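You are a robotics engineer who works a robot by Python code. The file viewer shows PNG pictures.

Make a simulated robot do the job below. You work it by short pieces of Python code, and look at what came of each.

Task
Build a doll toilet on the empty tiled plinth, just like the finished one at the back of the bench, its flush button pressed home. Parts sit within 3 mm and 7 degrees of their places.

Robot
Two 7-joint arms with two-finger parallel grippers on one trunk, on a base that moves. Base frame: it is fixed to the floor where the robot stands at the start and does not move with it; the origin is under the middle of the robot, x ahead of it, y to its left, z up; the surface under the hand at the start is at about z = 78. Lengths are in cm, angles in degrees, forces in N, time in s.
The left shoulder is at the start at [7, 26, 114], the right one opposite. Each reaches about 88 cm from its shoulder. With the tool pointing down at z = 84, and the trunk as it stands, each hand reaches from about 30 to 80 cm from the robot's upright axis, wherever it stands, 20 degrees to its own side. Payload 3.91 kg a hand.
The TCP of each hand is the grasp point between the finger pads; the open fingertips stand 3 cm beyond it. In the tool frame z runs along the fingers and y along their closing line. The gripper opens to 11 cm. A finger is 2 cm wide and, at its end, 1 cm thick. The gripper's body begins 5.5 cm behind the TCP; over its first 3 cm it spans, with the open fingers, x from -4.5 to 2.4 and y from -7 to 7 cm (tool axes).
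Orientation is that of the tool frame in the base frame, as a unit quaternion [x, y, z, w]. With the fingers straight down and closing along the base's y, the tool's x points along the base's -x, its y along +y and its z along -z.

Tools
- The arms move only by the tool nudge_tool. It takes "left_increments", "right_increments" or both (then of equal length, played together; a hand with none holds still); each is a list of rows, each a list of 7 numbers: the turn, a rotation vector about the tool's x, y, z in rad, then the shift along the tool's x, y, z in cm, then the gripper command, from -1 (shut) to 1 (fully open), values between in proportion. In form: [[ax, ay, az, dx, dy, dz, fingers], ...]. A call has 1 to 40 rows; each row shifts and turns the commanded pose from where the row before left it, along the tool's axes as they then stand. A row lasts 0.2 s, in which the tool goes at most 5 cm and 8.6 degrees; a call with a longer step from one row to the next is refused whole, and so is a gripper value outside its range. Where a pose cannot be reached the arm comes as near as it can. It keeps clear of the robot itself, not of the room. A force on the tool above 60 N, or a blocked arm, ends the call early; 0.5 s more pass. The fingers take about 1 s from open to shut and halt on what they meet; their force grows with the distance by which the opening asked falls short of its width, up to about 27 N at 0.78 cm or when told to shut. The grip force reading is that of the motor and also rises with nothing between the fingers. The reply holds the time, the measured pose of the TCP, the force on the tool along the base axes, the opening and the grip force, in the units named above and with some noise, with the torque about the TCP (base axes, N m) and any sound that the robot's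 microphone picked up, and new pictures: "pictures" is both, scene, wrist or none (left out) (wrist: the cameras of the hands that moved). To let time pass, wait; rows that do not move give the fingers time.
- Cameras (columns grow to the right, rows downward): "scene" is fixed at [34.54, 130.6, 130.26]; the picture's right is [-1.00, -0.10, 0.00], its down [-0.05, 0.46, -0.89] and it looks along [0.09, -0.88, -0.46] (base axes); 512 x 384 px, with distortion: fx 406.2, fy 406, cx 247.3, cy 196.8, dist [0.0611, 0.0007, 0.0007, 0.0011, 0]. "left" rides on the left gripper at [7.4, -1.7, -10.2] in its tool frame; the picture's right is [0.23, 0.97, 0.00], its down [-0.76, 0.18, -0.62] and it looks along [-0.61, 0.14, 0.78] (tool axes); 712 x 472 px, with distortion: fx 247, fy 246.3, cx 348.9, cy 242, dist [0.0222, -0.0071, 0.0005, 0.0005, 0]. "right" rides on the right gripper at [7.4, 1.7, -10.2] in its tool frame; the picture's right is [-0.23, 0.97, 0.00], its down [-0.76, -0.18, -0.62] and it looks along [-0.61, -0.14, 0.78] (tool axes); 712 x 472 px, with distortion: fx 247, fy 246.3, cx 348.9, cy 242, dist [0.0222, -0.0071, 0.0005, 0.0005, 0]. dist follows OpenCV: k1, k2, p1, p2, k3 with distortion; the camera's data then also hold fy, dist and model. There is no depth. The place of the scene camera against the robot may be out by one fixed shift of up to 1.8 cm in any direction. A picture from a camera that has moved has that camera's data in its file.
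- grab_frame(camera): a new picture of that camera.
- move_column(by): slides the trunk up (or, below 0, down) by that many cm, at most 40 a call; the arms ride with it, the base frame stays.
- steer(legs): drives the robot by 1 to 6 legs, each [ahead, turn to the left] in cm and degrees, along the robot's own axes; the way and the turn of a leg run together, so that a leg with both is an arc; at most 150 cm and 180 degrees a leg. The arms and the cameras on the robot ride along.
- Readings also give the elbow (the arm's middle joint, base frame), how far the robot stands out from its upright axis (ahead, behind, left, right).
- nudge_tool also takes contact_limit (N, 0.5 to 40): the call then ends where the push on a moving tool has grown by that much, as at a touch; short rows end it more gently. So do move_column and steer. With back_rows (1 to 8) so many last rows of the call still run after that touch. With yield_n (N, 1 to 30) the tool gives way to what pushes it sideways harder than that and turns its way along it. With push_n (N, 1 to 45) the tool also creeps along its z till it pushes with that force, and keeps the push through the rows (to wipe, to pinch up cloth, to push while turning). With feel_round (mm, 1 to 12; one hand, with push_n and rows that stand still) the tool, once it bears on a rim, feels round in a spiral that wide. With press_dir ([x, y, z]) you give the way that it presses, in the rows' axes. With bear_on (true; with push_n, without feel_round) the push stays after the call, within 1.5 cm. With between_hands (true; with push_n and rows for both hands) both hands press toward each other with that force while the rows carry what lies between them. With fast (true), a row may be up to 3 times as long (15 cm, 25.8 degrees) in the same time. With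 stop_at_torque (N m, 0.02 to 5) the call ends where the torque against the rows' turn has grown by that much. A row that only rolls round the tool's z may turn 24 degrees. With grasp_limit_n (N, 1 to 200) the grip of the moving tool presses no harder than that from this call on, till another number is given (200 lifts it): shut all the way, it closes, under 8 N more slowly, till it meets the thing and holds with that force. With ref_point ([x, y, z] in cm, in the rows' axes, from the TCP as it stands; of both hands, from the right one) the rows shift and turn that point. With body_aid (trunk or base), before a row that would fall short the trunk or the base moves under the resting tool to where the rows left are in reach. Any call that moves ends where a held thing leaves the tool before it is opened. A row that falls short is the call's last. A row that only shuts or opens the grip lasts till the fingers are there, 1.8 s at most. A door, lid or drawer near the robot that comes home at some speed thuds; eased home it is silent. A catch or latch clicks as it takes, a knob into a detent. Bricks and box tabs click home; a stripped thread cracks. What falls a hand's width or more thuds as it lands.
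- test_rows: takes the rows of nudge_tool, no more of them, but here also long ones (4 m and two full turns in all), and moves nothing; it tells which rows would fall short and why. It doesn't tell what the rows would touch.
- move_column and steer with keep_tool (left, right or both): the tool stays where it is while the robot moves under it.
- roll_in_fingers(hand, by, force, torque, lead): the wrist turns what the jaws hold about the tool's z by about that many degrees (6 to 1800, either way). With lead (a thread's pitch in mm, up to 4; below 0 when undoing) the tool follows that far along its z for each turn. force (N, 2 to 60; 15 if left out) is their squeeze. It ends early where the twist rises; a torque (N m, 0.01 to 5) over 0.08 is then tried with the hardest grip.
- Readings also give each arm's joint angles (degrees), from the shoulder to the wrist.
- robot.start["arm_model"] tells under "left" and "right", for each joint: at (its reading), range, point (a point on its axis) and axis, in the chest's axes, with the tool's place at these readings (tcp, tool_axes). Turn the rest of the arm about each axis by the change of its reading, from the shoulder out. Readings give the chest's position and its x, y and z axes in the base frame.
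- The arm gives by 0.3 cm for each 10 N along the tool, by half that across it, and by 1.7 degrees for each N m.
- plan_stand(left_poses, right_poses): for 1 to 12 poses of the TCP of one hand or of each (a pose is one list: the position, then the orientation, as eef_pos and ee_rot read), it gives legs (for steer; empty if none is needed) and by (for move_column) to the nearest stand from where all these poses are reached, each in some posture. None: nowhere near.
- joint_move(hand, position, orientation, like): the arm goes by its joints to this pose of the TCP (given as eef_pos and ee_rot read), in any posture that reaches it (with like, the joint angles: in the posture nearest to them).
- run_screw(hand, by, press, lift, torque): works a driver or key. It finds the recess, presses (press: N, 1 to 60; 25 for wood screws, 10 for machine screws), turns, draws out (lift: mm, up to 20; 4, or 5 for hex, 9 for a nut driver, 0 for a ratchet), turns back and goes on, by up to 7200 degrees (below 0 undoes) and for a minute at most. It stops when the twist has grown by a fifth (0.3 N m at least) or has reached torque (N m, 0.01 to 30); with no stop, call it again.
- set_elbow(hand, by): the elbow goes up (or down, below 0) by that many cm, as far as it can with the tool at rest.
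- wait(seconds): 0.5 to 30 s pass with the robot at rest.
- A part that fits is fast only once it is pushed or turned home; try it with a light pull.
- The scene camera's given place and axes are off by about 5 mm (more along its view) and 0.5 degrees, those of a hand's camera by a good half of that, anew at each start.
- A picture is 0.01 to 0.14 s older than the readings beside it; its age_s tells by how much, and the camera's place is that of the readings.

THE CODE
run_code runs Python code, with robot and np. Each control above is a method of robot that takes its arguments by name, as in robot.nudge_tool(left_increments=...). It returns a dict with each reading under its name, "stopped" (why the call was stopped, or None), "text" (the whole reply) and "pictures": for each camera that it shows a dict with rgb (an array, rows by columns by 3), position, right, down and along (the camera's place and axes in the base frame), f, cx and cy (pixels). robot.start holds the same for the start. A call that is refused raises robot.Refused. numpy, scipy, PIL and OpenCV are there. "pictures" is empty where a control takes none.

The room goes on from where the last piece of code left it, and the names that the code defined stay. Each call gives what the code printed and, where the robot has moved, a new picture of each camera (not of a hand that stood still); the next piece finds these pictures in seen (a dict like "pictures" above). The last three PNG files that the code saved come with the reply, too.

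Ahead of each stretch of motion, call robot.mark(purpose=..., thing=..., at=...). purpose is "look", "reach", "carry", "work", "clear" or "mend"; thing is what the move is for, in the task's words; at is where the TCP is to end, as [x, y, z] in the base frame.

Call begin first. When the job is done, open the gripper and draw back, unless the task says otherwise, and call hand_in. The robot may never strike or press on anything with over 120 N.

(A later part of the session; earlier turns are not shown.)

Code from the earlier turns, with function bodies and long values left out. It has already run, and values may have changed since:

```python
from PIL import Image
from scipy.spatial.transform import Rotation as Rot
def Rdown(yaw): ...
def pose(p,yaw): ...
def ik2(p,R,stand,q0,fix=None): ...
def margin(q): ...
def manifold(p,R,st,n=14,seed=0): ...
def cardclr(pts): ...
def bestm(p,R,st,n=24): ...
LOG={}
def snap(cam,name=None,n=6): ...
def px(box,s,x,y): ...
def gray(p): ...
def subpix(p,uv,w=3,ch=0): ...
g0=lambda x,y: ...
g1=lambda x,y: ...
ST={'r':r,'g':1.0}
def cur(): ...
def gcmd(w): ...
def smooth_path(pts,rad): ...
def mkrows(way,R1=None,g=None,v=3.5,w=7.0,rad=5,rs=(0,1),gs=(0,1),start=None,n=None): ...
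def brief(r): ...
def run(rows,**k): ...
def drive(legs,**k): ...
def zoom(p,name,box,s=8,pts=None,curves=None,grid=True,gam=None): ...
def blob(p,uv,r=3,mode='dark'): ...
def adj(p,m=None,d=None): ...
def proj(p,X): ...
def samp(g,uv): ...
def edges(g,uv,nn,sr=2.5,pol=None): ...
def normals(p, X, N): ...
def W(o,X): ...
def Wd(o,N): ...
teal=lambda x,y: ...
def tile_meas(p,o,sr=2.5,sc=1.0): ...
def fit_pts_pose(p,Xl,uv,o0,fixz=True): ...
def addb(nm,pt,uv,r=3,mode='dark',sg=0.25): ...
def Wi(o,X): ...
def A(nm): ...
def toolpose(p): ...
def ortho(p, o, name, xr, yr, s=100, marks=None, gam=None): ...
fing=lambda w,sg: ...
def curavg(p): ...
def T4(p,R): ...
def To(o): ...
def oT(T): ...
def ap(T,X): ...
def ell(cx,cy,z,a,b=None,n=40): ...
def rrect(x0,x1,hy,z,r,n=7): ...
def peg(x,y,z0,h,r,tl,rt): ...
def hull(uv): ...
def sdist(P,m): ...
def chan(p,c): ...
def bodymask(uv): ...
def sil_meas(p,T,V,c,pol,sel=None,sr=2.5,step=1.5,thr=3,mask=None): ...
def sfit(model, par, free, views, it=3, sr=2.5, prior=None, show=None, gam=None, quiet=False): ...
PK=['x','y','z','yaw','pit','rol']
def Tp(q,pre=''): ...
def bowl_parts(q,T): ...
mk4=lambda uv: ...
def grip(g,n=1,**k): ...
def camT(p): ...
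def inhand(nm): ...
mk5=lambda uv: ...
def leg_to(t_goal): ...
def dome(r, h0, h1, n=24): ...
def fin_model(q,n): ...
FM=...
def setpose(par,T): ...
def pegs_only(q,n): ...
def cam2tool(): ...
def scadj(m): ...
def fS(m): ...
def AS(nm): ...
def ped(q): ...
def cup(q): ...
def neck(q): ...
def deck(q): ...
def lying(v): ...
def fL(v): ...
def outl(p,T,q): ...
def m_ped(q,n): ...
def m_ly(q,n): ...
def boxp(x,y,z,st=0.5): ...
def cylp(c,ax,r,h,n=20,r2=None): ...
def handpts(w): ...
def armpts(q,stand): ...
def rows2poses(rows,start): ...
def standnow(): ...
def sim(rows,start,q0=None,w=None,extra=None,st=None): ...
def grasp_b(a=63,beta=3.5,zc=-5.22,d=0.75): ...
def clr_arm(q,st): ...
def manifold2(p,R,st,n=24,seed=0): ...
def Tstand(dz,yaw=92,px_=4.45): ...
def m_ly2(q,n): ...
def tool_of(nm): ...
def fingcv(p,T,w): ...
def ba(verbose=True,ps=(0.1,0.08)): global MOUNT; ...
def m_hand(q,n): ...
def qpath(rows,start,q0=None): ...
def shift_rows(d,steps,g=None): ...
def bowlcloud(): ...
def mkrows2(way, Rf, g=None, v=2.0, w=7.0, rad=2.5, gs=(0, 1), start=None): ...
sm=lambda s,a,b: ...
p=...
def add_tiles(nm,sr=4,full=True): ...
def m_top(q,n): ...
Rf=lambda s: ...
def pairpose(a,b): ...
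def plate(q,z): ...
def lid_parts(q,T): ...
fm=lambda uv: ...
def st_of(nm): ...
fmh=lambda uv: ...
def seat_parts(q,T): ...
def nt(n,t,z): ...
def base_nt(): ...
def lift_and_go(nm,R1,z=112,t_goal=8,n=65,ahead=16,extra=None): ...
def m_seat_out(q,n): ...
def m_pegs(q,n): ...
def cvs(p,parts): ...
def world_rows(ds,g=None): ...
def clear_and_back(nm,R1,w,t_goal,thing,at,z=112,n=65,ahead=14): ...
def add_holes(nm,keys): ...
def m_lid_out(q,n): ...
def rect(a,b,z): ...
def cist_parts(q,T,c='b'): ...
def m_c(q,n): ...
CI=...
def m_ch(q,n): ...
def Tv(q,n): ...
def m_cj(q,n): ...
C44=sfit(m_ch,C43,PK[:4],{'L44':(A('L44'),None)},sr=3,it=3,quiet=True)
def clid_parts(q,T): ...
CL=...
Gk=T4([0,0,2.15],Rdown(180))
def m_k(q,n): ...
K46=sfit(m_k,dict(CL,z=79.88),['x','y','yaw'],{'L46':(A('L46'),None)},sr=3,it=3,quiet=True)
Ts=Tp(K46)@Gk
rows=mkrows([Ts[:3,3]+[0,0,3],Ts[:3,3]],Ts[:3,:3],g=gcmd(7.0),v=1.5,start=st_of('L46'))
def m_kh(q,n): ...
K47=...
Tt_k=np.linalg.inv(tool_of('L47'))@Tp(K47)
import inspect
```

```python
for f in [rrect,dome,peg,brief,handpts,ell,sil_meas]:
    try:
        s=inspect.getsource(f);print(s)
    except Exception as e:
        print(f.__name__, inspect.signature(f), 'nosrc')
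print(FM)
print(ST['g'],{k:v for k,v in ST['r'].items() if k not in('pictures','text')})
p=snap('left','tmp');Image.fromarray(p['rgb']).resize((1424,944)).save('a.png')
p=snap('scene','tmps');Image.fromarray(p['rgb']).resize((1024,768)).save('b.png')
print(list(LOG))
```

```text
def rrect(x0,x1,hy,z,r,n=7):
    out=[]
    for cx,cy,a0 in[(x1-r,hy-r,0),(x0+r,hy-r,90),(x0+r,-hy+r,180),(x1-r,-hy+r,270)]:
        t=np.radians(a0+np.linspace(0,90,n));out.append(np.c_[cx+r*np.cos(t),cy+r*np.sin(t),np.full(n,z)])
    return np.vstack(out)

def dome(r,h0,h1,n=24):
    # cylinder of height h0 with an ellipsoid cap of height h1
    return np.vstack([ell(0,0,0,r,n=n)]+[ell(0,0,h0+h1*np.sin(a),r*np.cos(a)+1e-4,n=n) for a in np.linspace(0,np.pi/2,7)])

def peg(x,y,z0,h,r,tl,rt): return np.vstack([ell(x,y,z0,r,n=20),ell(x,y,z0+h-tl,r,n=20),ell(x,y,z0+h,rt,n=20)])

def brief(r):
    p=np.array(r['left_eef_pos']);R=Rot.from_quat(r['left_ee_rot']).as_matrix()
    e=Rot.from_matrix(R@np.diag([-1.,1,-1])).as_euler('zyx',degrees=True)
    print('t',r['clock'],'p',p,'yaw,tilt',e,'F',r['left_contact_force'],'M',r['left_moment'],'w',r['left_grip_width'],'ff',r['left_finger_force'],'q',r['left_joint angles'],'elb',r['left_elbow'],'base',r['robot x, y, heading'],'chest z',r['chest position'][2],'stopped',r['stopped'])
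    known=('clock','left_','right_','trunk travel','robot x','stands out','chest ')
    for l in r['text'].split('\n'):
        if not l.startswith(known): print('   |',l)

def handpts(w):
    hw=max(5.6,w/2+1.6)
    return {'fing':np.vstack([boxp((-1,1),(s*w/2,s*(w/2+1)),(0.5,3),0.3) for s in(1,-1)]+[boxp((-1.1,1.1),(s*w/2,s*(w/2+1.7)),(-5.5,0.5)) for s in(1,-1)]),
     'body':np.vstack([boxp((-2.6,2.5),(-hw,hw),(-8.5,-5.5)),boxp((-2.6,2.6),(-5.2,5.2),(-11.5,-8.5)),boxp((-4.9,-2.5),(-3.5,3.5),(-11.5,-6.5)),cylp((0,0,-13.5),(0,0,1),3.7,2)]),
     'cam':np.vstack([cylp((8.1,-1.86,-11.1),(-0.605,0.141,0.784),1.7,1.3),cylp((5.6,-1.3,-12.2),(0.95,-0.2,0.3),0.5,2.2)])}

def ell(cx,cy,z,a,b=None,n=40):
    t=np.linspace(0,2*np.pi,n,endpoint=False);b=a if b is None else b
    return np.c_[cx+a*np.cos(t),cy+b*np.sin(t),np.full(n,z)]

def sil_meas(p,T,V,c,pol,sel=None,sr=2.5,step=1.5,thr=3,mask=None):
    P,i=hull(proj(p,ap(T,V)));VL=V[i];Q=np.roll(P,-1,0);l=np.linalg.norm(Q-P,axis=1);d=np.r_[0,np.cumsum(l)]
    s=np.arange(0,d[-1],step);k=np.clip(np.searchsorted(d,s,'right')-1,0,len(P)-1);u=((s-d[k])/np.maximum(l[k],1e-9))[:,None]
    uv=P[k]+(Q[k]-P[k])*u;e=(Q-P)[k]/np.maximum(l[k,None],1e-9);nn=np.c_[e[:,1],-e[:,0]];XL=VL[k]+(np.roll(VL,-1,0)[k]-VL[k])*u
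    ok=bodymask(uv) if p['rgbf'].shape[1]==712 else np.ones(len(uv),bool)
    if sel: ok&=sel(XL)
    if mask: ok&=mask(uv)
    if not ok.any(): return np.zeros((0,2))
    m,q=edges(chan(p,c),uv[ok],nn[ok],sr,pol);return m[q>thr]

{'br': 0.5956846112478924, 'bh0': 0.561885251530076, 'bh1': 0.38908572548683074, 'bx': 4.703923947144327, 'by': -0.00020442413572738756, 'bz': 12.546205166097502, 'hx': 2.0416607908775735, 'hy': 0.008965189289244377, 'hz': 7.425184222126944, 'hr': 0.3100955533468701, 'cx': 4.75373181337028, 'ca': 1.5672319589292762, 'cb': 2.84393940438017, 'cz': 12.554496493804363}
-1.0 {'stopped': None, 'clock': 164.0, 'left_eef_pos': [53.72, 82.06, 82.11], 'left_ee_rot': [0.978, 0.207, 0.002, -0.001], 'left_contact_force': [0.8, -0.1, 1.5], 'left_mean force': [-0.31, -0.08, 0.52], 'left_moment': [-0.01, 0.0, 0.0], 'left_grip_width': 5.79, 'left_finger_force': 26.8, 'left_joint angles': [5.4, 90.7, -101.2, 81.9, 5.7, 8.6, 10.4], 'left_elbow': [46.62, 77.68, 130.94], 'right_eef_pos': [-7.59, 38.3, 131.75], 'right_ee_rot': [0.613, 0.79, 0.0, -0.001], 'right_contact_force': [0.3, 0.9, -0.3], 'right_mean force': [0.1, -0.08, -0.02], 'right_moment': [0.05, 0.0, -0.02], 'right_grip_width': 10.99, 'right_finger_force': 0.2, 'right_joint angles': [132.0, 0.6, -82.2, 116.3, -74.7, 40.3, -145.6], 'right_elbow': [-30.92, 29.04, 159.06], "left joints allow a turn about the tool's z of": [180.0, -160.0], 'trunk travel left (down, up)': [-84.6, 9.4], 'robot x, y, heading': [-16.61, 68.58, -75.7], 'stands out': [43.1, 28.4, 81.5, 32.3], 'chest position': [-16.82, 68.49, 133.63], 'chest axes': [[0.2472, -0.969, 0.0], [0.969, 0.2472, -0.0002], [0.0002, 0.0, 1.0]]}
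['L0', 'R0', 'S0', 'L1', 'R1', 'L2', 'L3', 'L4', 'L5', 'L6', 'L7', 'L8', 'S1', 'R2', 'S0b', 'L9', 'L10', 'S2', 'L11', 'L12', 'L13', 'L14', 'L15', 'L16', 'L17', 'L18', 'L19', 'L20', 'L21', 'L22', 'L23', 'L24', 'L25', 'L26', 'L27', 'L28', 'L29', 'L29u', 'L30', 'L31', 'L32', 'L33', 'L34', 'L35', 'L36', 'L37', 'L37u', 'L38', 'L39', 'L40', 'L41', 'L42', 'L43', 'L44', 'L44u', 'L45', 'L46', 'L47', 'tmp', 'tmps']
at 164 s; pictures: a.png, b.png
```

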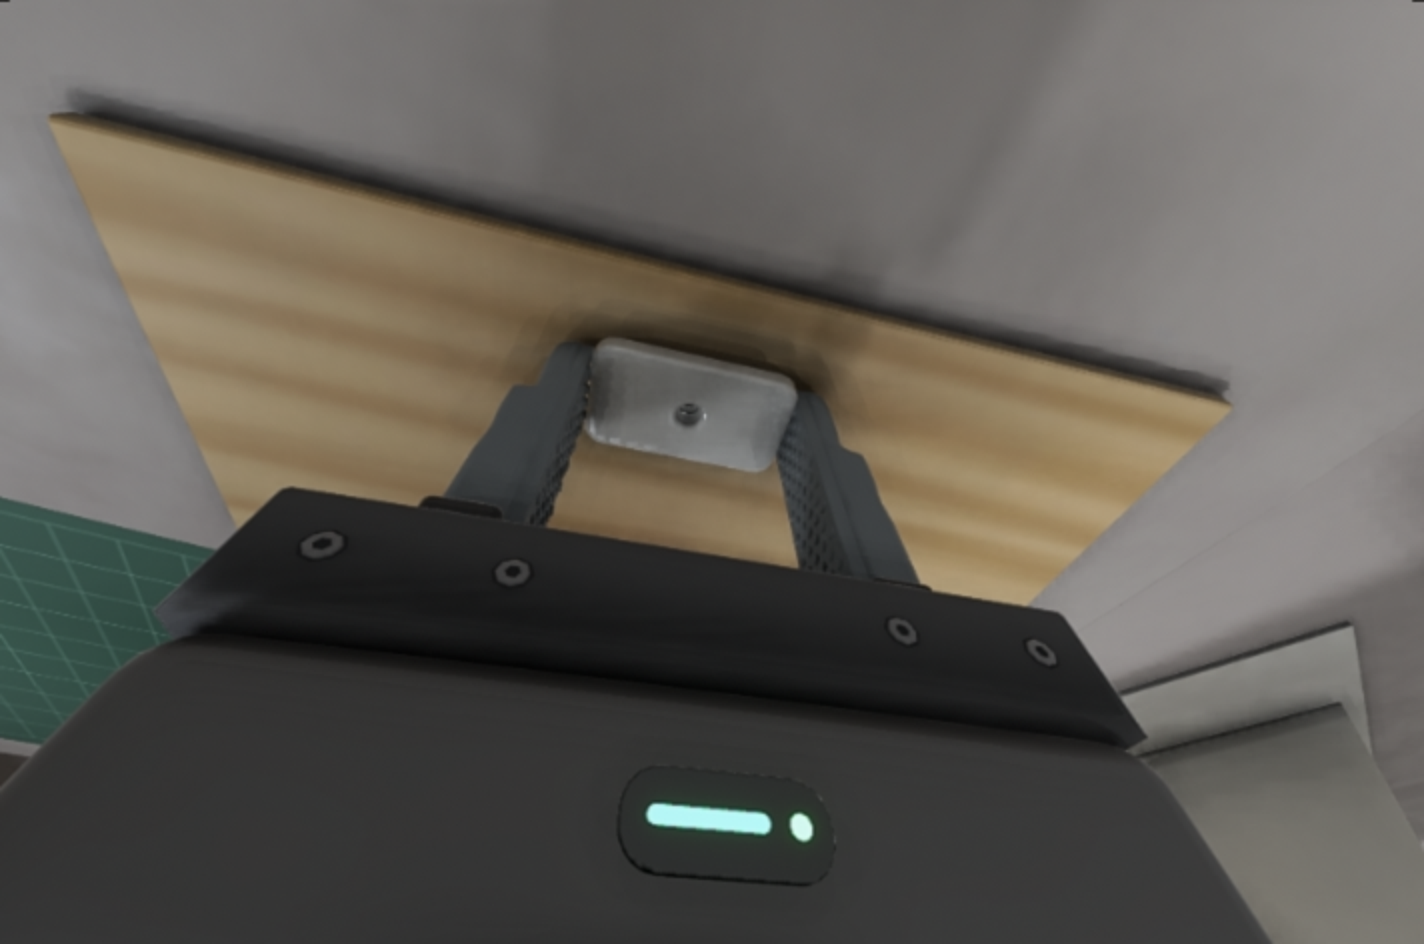

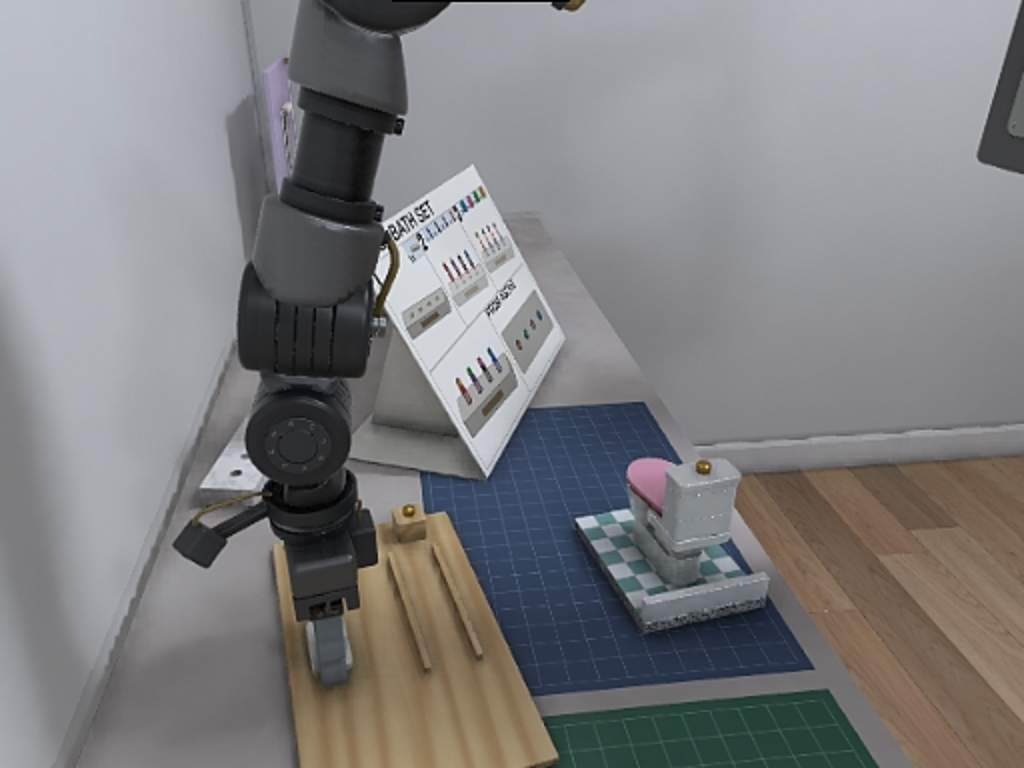

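```python
Tg=To([C44['x'],C44['y'],C44['z']+0.78,C44['yaw']])@Tt_k
g=Tg[:3,3];Rg=Tg[:3,:3];print(g)
robot.mark(purpose='carry',thing='cistern lid',at=[float(v) for v in g])
r=lift_and_go('L47',Rg,z=112,t_goal=6,n=69,ahead=13)
p=snap('left','L48');Image.fromarray(p['rgb']).resize((1424,944)).save('a.png')
```

```text
[73.79  0.12 93.93]
n 11 q [ -1. 134. -74. 111. -11.  23.  -5.] margin 13 {}
every row is in reach
t 167.2 p [ 53.87  71.9  111.84] yaw,tilt [-177.59   -0.11    0.12] F [0.8, -0.5, 0.5] M [0.0, -0.06, 0.02] w 5.79 ff 27.2 q [-1.7, 134.2, -74.8, 111.6, -10.0, 22.8, -5.1] elb [38.69, 73.98, 157.78] base [-16.61, 68.58, -75.7] chest z 133.63 stopped None
   | left joints allow a turn about the tool's z of: [180.0, -190.0]
t 171.3 p [ 70.09   8.73 111.87] yaw,tilt [-177.59   -0.11    0.12] F [-0.4, 0.1, -0.5] M [0.0, 0.0, 0.0] w 5.79 ff 26.8 q [-1.7, 134.2, -74.8, 111.6, -10.0, 22.8, -5.1] elb [54.7, 10.54, 157.53] base [-0.66, 5.47, -75.6] chest z 133.63 stopped None
at 171 s; pictures: scene, right, left, a.png
```

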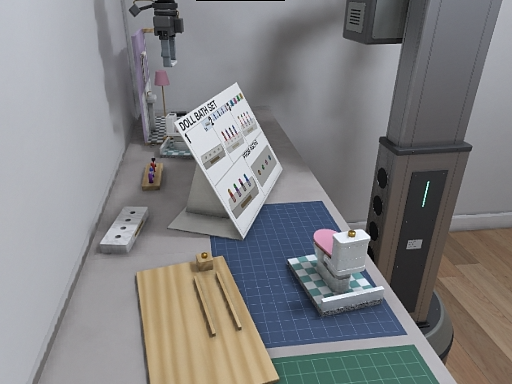

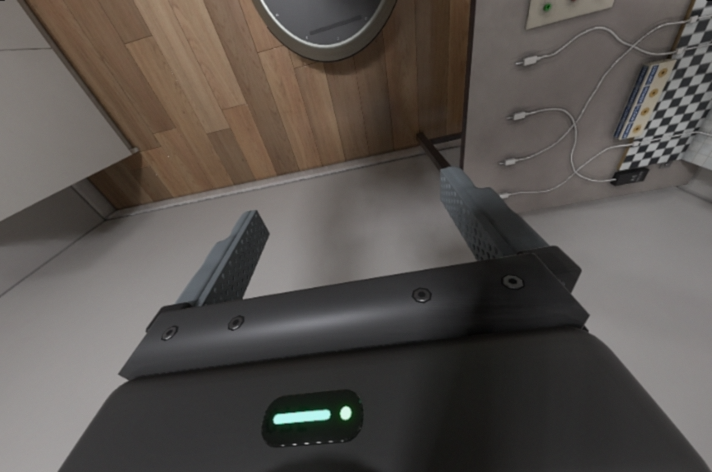

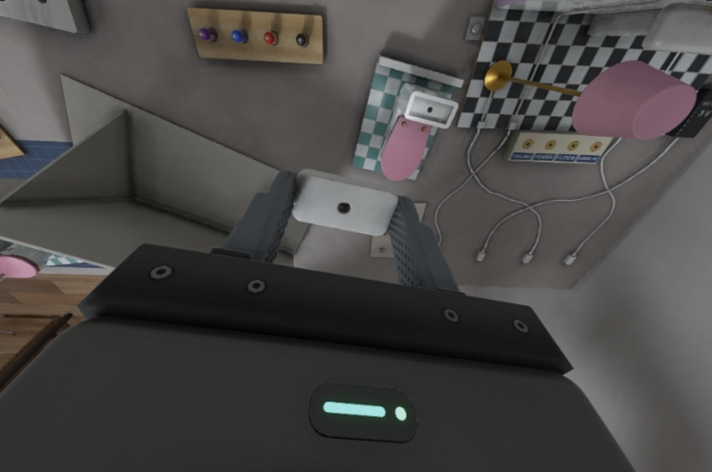

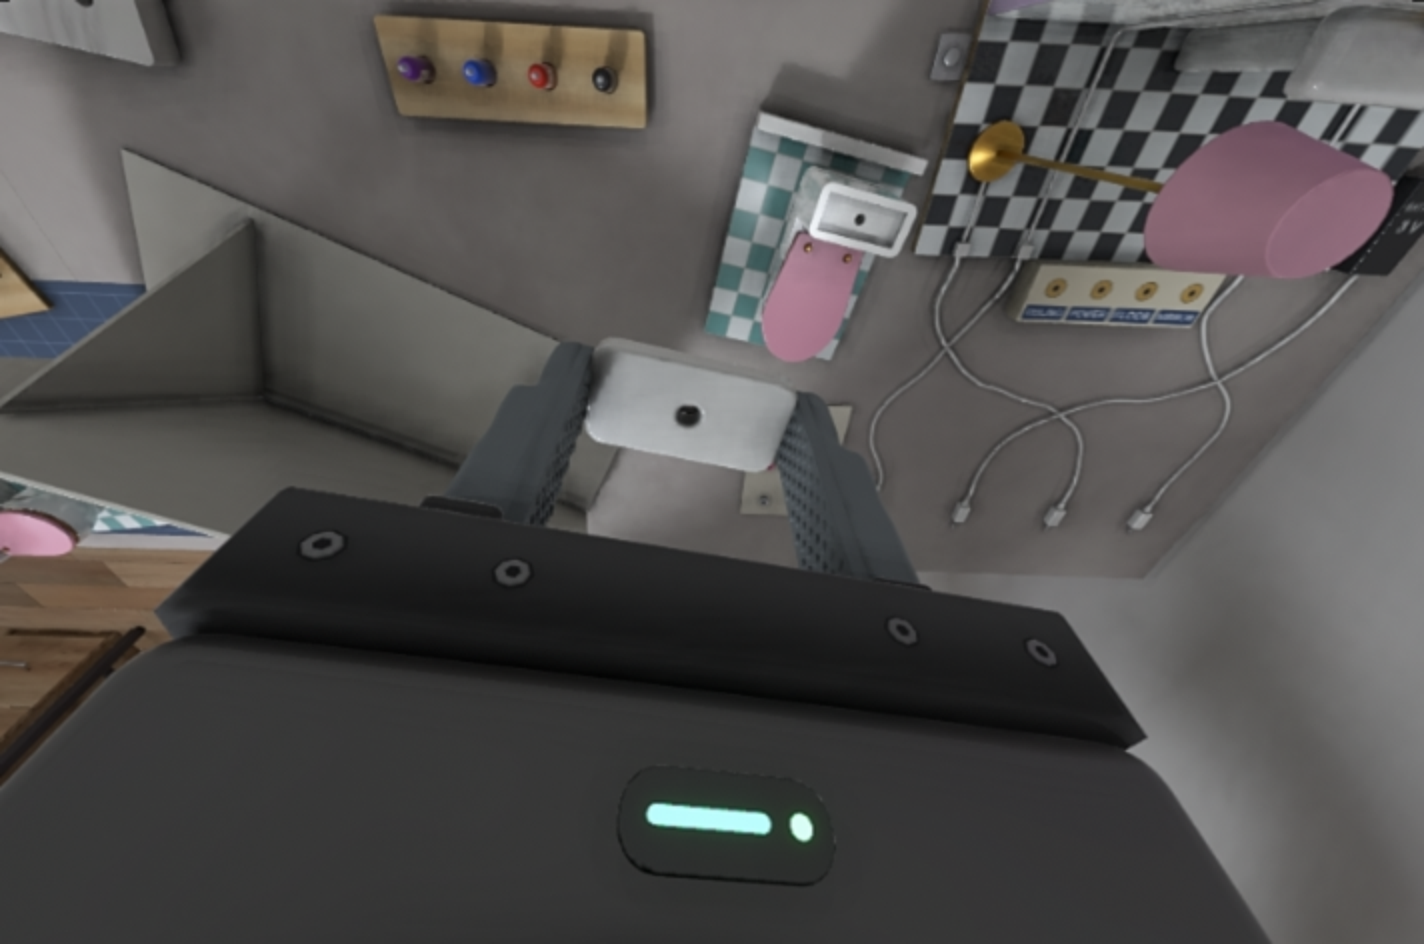

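```python
add_tiles('L48',full=False)
st0=st_of('L48');gp=g+[0,0,1.25]
rows=mkrows([gp+[0,0,8],gp],Rg,v=2.4,rad=7,start=st0)
sim(rows,st0,w=5.8);t=robot.test_rows(left_increments=rows)['text'];print(t);assert t.startswith('every')
r=run(rows)
p=snap('left','L49',n=10);add_tiles('L49',full=False)
T=tool_of('L49');print(T[:3,3],gp)
zoom(p,'a.png',(260,110,440,270),7)
```

```text
L48 tiles 59 of 62 rms 0.1 D [ 0.01  0.07 -0.02  0.04 -0.   -0.01]
n 11 q [-26. 109. -41.  93. -21.  14.  -2.] margin 14 {'body-lamp': (3.6, 10)}
every row is in reach
t 173.9 p [73.85  0.2  95.07] yaw,tilt [-177.59   -0.11    0.  ] F [-0.5, -0.3, 0.6] M [0.03, 0.0, 0.01] w 5.79 ff 26.5 q [-25.9, 108.7, -41.1, 93.2, -21.5, 13.6, -2.2] elb [62.95, 7.71, 142.14] base [-0.66, 5.48, -75.6] chest z 133.81 stopped None
   | left joints allow a turn about the tool's z of: [190.0, -180.0]
L49 tiles 22 of 22 rms 0.08 D [-0.03 -0.01 -0.03 -0.03  0.06  0.02]
[73.75  0.26 95.17] [73.79  0.12 95.18]
at 174 s; pictures: scene, left, a.png
```

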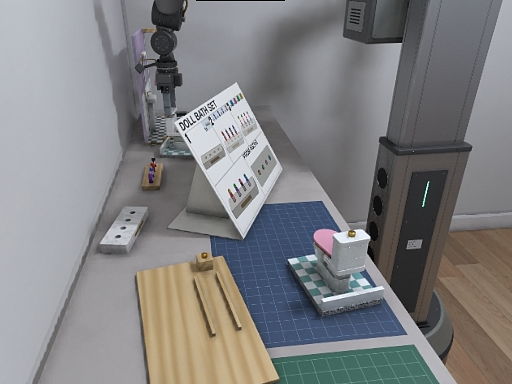

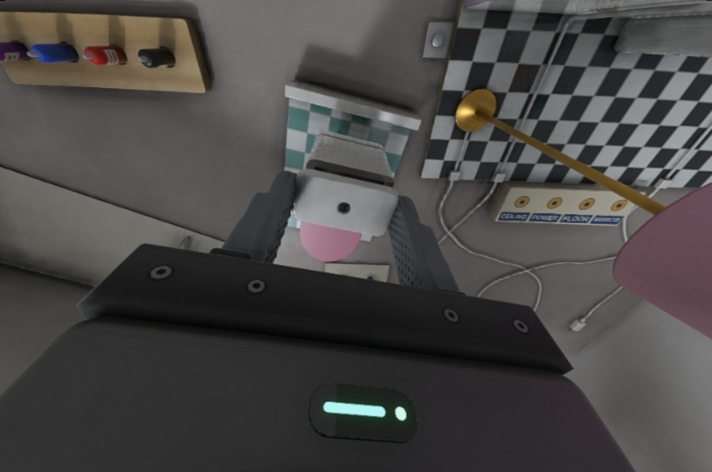

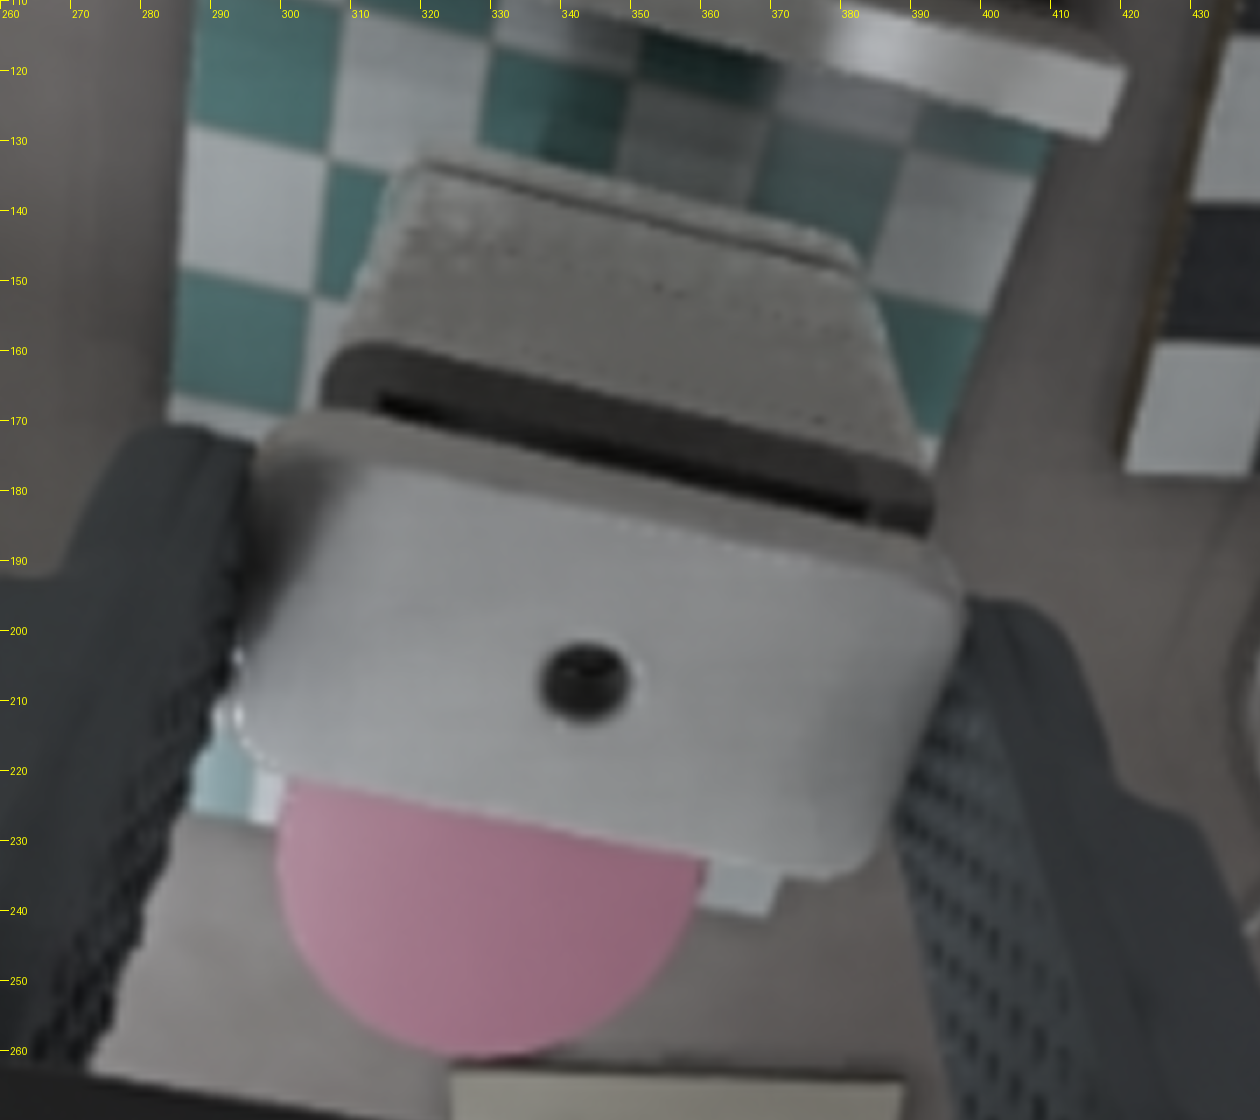

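```python
P=A('L49')
def m_cr(q,n):
    T=Tp(q);return [(T,rrect(-q['a'],q['a'],q['b'],-0.02,q['r']),'y',1,lambda X:(X[:,0]>0.6)),(T,rect(q['ra'],q['rb'],0),'y',1,lambda X:(X[:,0]>0.9)&(np.abs(X[:,1])<2.1))]
C49=sfit(m_cr,C44,['x','y','yaw'],{'L49':(P,None)})
Tl=tool_of('L49')@np.linalg.inv(Tt_k)
e=Rot.from_matrix(Tl[:3,:3]).as_euler('ZYX',degrees=True)
K=dict(CL);K.update(x=Tl[0,3],y=Tl[1,3],z=Tl[2,3],yaw=e[0],pit=e[1],rol=e[2]);print(K)
def m_k2(q,n):
    T=Tp(q);return [(T,ell(0,0,0,q['hr'],n=24),'y',1,None),(T,np.vstack([rrect(-q['a'],q['a'],q['b'],z,q['r']) for z in(-0.06,-q['t'])]),'y',-1,lambda X:(X[:,0]>1.3))]
K49=sfit(m_k2,K,['x','y','yaw','t'],{'L49':(P,None)})
cv=[]
for m,q in((m_cr,C49),(m_k2,K49)):
    for T_,V,*_ in m(q,0):
        c=hull(proj(P,ap(T_,V)))[0];cv.append(np.vstack([c,c[:1]]))
zoom(P,'a.png',(280,140,410,245),10,curves=cv)
print(C44['x'],C44['y'],C44['yaw'])
```

```text
L49 0 72 med -0.16 sd 0.15
   L49 1 44 med 0.28 sd 0.21
{'x': '73.894(0.003)', 'y': '0.132(0.006)', 'yaw': '2.349(0.102)'}
{'x': np.float64(73.85660015170018), 'y': np.float64(0.26902068238942006), 'z': np.float64(92.99424493866086), 'yaw': np.float64(2.226694082901781), 'pit': np.float64(0.0876158093220399), 'rol': np.float64(0.04170247951306942), 'hr': 0.36835298311713977, 'a': 1.600230931872702, 'b': 2.957905761094032, 'r': 0.6194948463490425, 't': 0.78}
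   L49 0 25 med 0.12 sd 0.13
   L49 1 2 med 0.83 sd 0.95
{'x': '73.602(0.007)', 'y': '0.260(0.006)', 'yaw': '9.769(7.239)', 't': '1.673(0.712)'}
73.90858683342778 0.12366935436020672 2.2492998082168962
at 174 s; pictures: a.png
```

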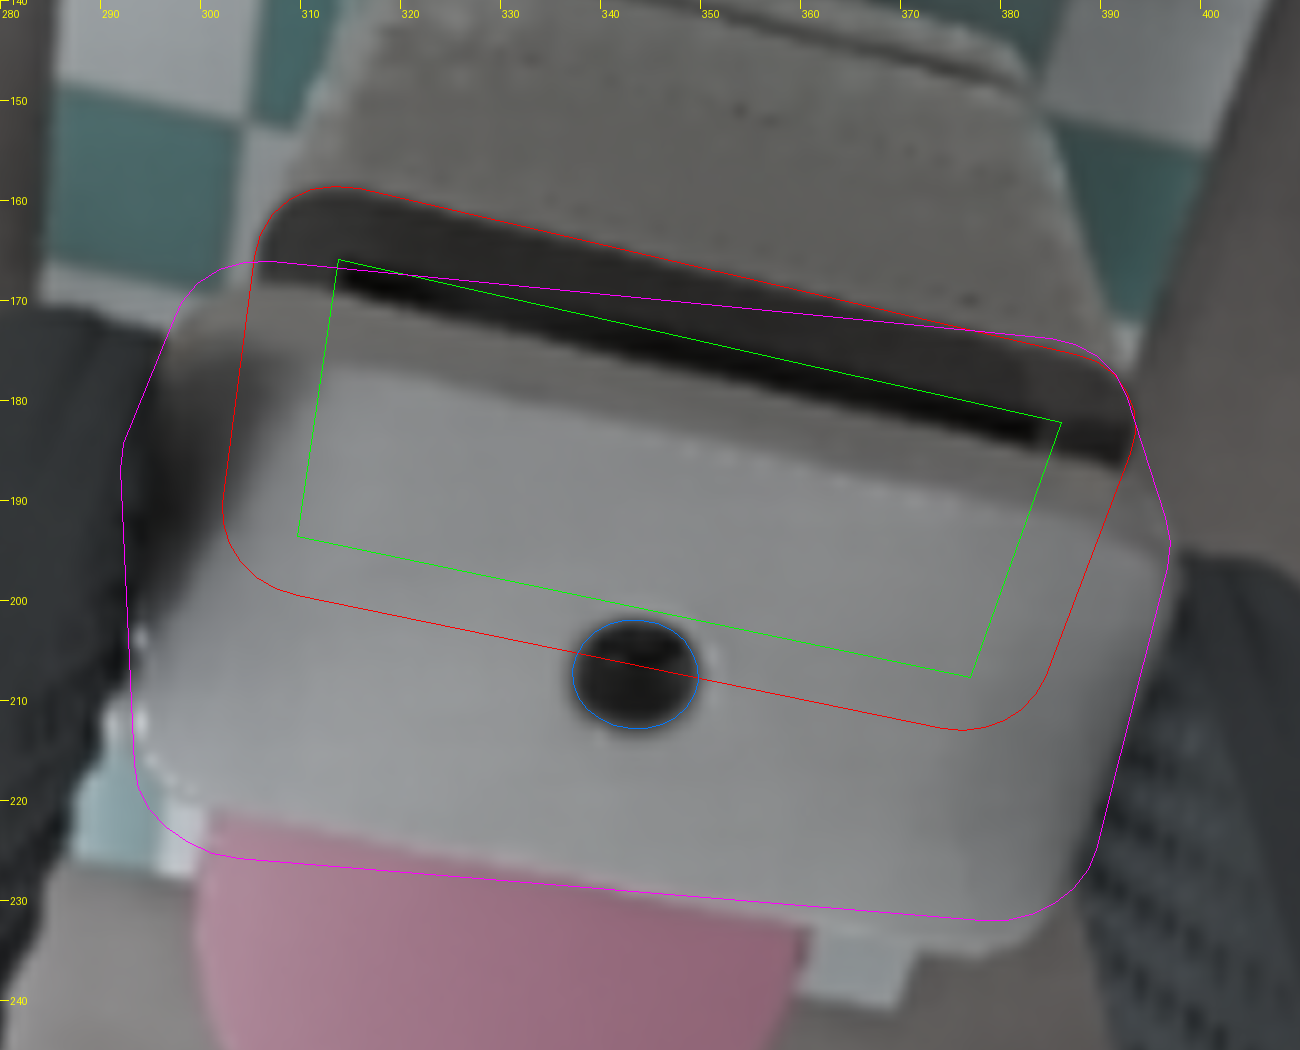

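```python
def kcv(P,T,q=CL):
    out=[]
    for V in(ell(0,0,0,q['hr'],n=24),rrect(-q['a'],q['a'],q['b'],-0.06,q['r']),rrect(-q['a'],q['a'],q['b'],-q['t'],q['r'])):
        c=proj(P,ap(T,V));out.append(np.vstack([c,c[:1]]))
    return out
zoom(P,'a.png',(280,150,410,245),10,curves=kcv(P,Tl))
P7=A('L47');zoom(P7,'b.png',(280,150,410,245),10,curves=kcv(P7,Tp(CL)))
P6=A('L46');c=proj(P6,np.array([[CL['x'],CL['y'],CL['z']]]))[0];b=(int(c[0])-65,int(c[1])-50,int(c[0])+65,int(c[1])+45)
zoom(P6,'c.png',b,10,curves=kcv(P6,Tp(CL)))
print(np.linalg.inv(Tp(CL))@tool_of('L47'))
print(tool_of('L46')[:3,3],tool_of('L47')[:3,3],LOG['L47'].get('D'),LOG['L46'].get('D'))
```

```text
[[ 1.    0.    0.    0.1 ]
 [ 0.   -1.    0.   -0.04]
 [ 0.   -0.   -1.    2.22]
 [ 0.    0.    0.    1.  ]]
[53.51 81.97 87.58] [53.78 81.96 82.14] None [ 0.02  0.    0.    0.   -0.05 -0.01]
at 174 s; pictures: a.png, b.png, c.png
```

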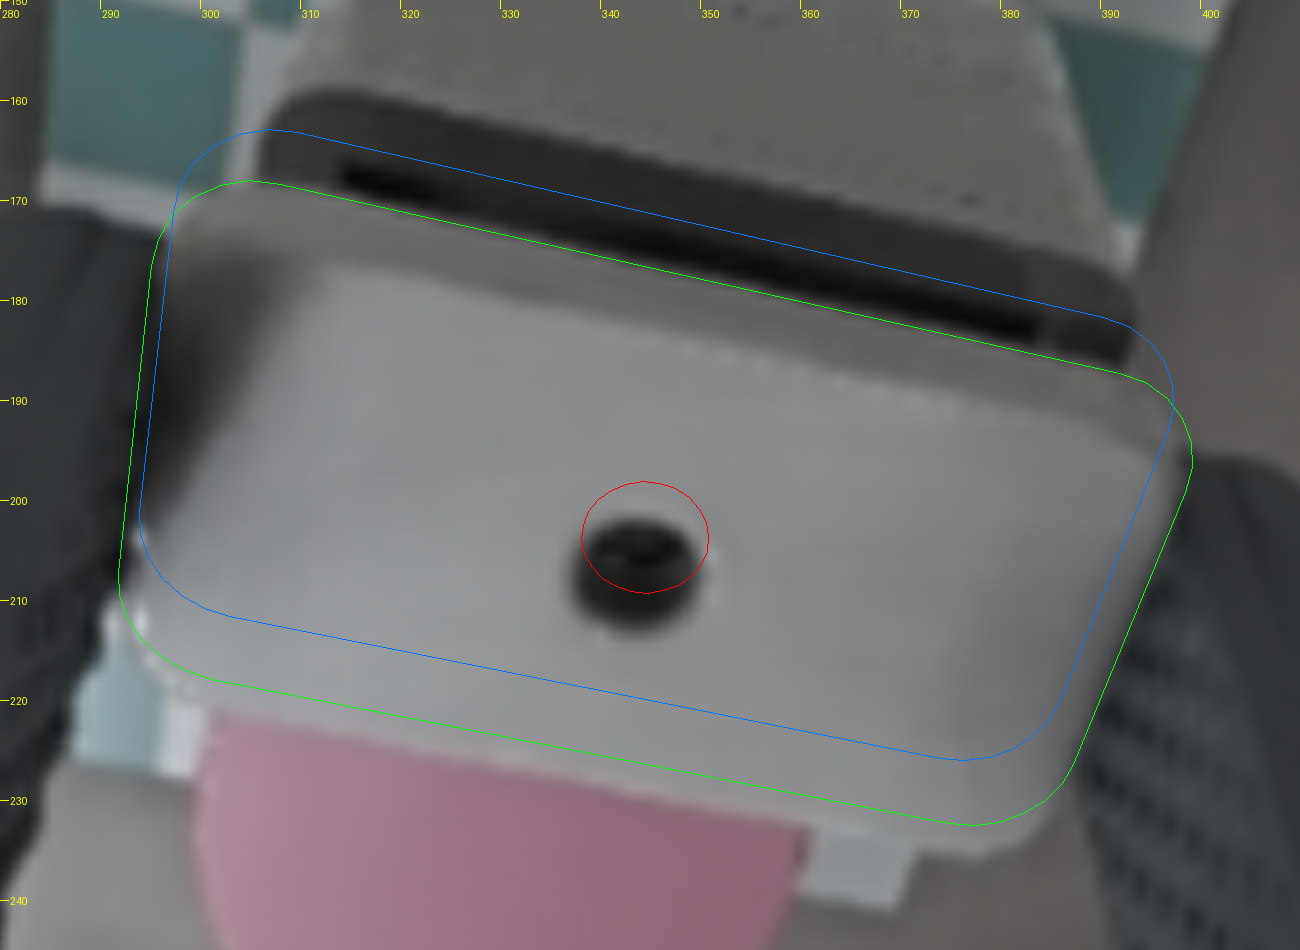

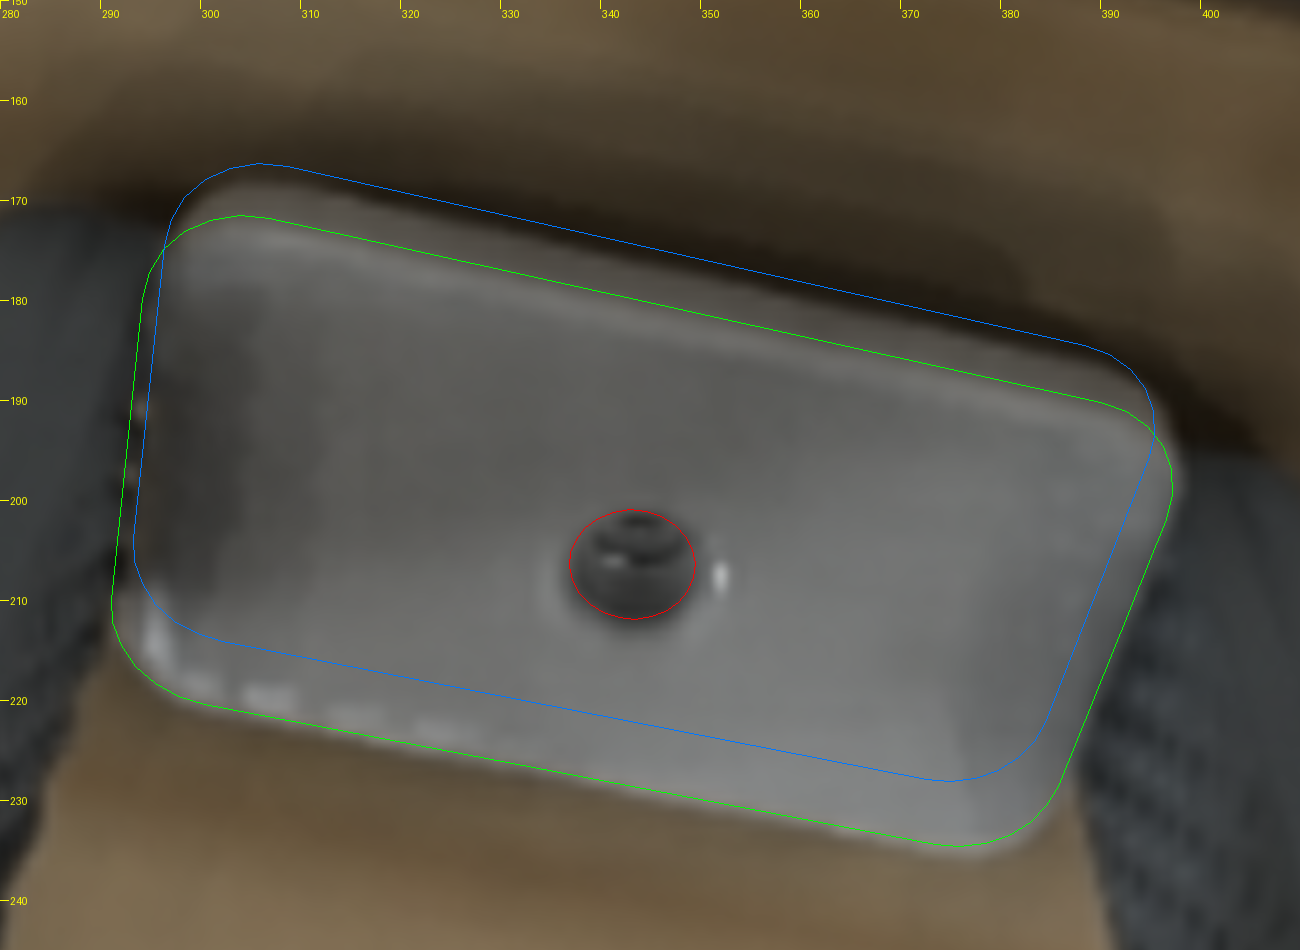

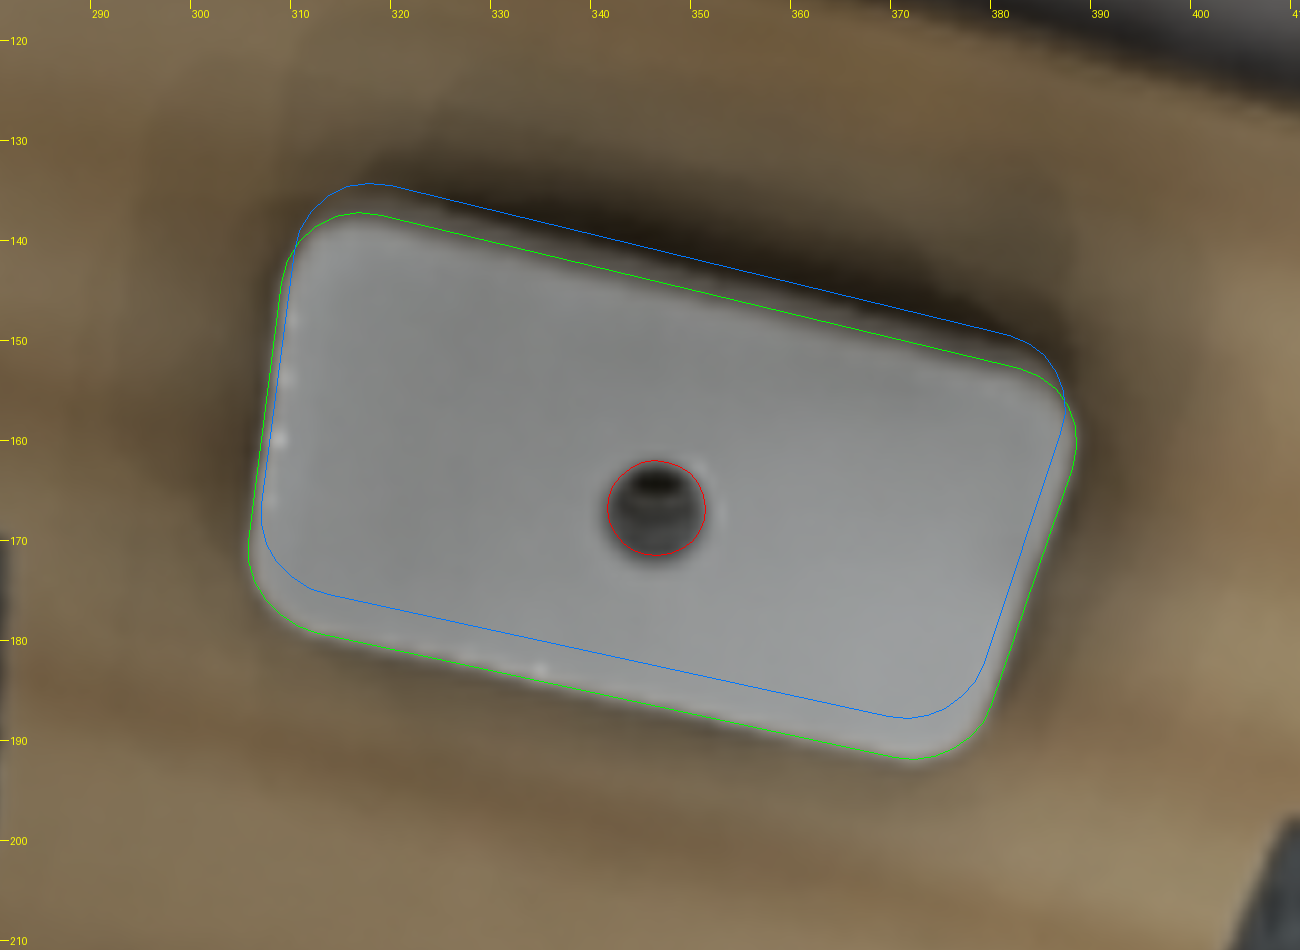

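```python
Tl=tool_of('L49')@Tt_k
e=Rot.from_matrix(Tl[:3,:3]).as_euler('ZYX',degrees=True)
K=dict(CL);K.update(x=Tl[0,3],y=Tl[1,3],z=Tl[2,3]-0.02,yaw=e[0],pit=e[1],rol=e[2],t=0.55);print({k:round(float(v),3) for k,v in K.items()})
def m_k2(q,n):
    T=Tp(q);V=np.vstack([rrect(-q['a'],q['a'],q['b'],z,q['r']) for z in(-0.06,-q['t'])])
    return [(T,ell(0,0,0,q['hr'],n=24),'y',1,None),(T,V,'y',-1,lambda X:(X[:,0]>1.55)&(np.abs(X[:,1])<2.2)),(T,V,'b',-1,lambda X:(X[:,0]<-1.55)&(np.abs(X[:,1])<2.2))]
K49=sfit(m_k2,K,['x','y','yaw','t','hr'],{'L49':(P,None)})
zoom(P,'a.png',(280,150,410,245),10,curves=kcv(P,Tp(K49),K49))
print('need',C49['x']-K49['x'],C49['y']-K49['y'],C49['yaw']-K49['yaw'],'gap top-to-rim',K49['z']-C49['z'])
print('tool',tool_of('L49')[:3,3])
```

```text
{'x': 73.628, 'y': 0.26, 'z': 92.975, 'yaw': 2.227, 'pit': 0.088, 'rol': 0.041, 'hr': 0.368, 'a': 1.6, 'b': 2.958, 'r': 0.619, 't': 0.55}
   L49 0 25 med -0.04 sd 0.20
   L49 1 51 med 0.00 sd 0.10
   L49 2 44 med -0.05 sd 0.15
{'x': '73.602(0.004)', 'y': '0.260(0.006)', 'yaw': '2.194(0.106)', 't': '0.688(0.010)', 'hr': '0.375(0.005)'}
need 0.2919200008728495 -0.1282390363799969 0.1552705913467176 gap top-to-rim 1.996961331624405
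tool [73.75  0.26 95.17]
at 174 s; pictures: a.png
```

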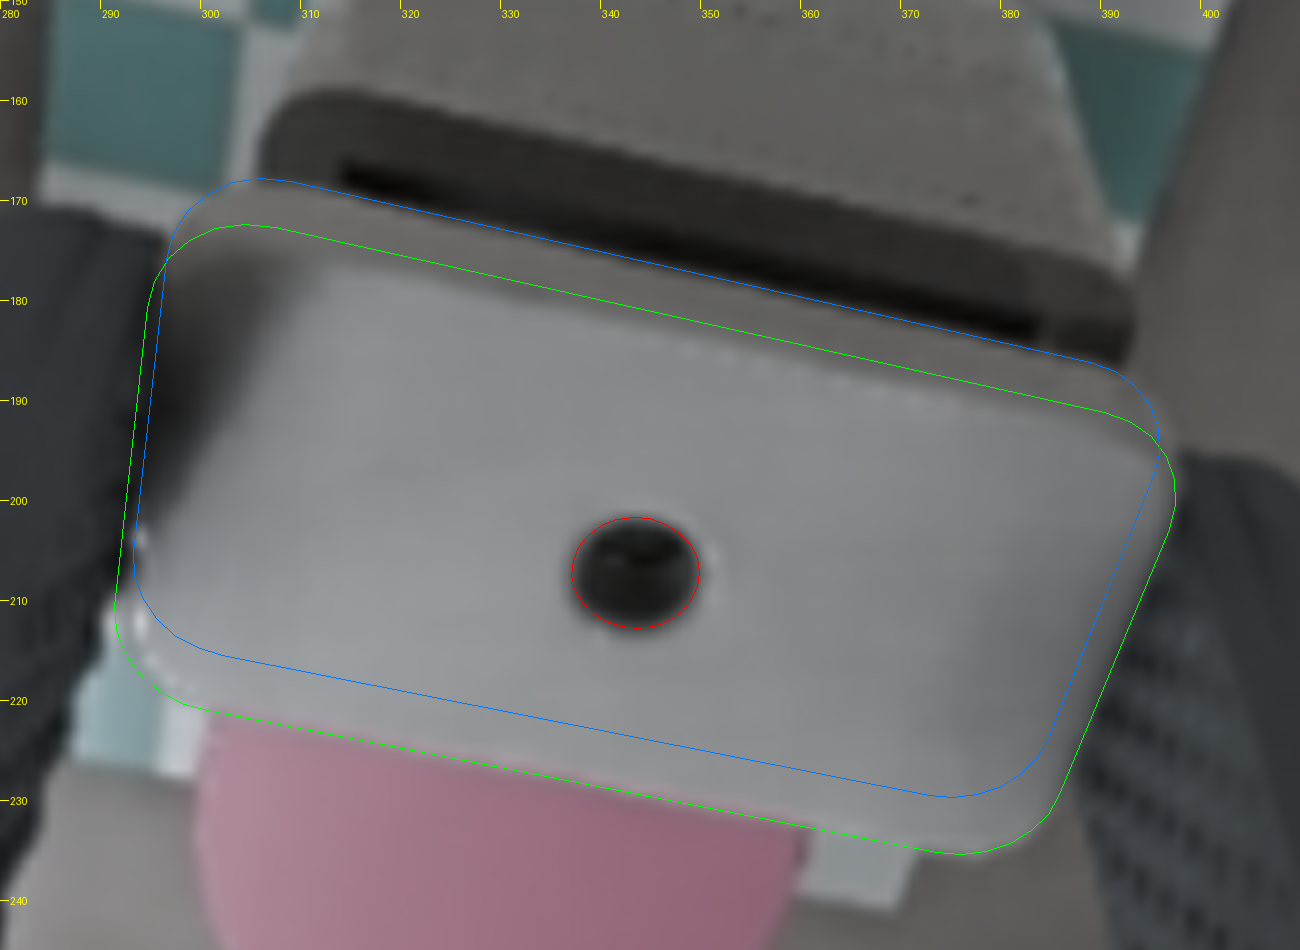

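```python
r=run(world_rows([[0.18,-0.08,-0.25],[0.11,-0.05,-0.3]]))
p=snap('left','L50',n=10);add_tiles('L50',full=False);P=A('L50')
C50=sfit(m_cr,C49,['x','y','yaw'],{'L50':(P,None)})
Tk2=np.linalg.inv(tool_of('L49'))@Tp(K49)
Tl=tool_of('L50')@Tk2;print(Tl[:3,3],'need',C50['x']-Tl[0,3],C50['y']-Tl[1,3],C49['x']-Tl[0,3],C49['y']-Tl[1,3],'gap',Tl[2,3]-C49['z'])
cv=kcv(P,Tl,K49)
for T_,V,*_ in m_cr(C50,0):
    c=hull(proj(P,ap(T_,V)))[0];cv.append(np.vstack([c,c[:1]]))
zoom(P,'a.png',(280,140,410,245),10,curves=cv)
```

```text
t 174.8 p [74.22  0.09 94.72] yaw,tilt [-177.59   -0.11    0.  ] F [-0.4, -0.2, -0.1] M [0.01, -0.01, 0.0] w 5.79 ff 26.2 q [-27.2, 107.6, -39.1, 91.6, -22.5, 13.9, -2.9] elb [63.22, 7.84, 141.09] base [-0.66, 5.48, -75.6] chest z 133.81 stopped None
   | left joints allow a turn about the tool's z of: [190.0, -180.0]
L50 tiles 26 of 26 rms 0.08 D [ 0.04 -0.01 -0.03 -0.03 -0.1  -0.03]
   L50 0 61 med -0.00 sd 0.36
   L50 1 3 med 1.40 sd 0.09
{'x': '73.907(0.003)', 'y': '0.205(0.020)', 'yaw': '2.352(0.117)'}
[73.99  0.12 92.45] need -0.07878210151352505 0.08732612778592579 -0.09245005300792286 0.013849820701503548 gap 1.4738899097013416
at 175 s; pictures: scene, left, a.png
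```

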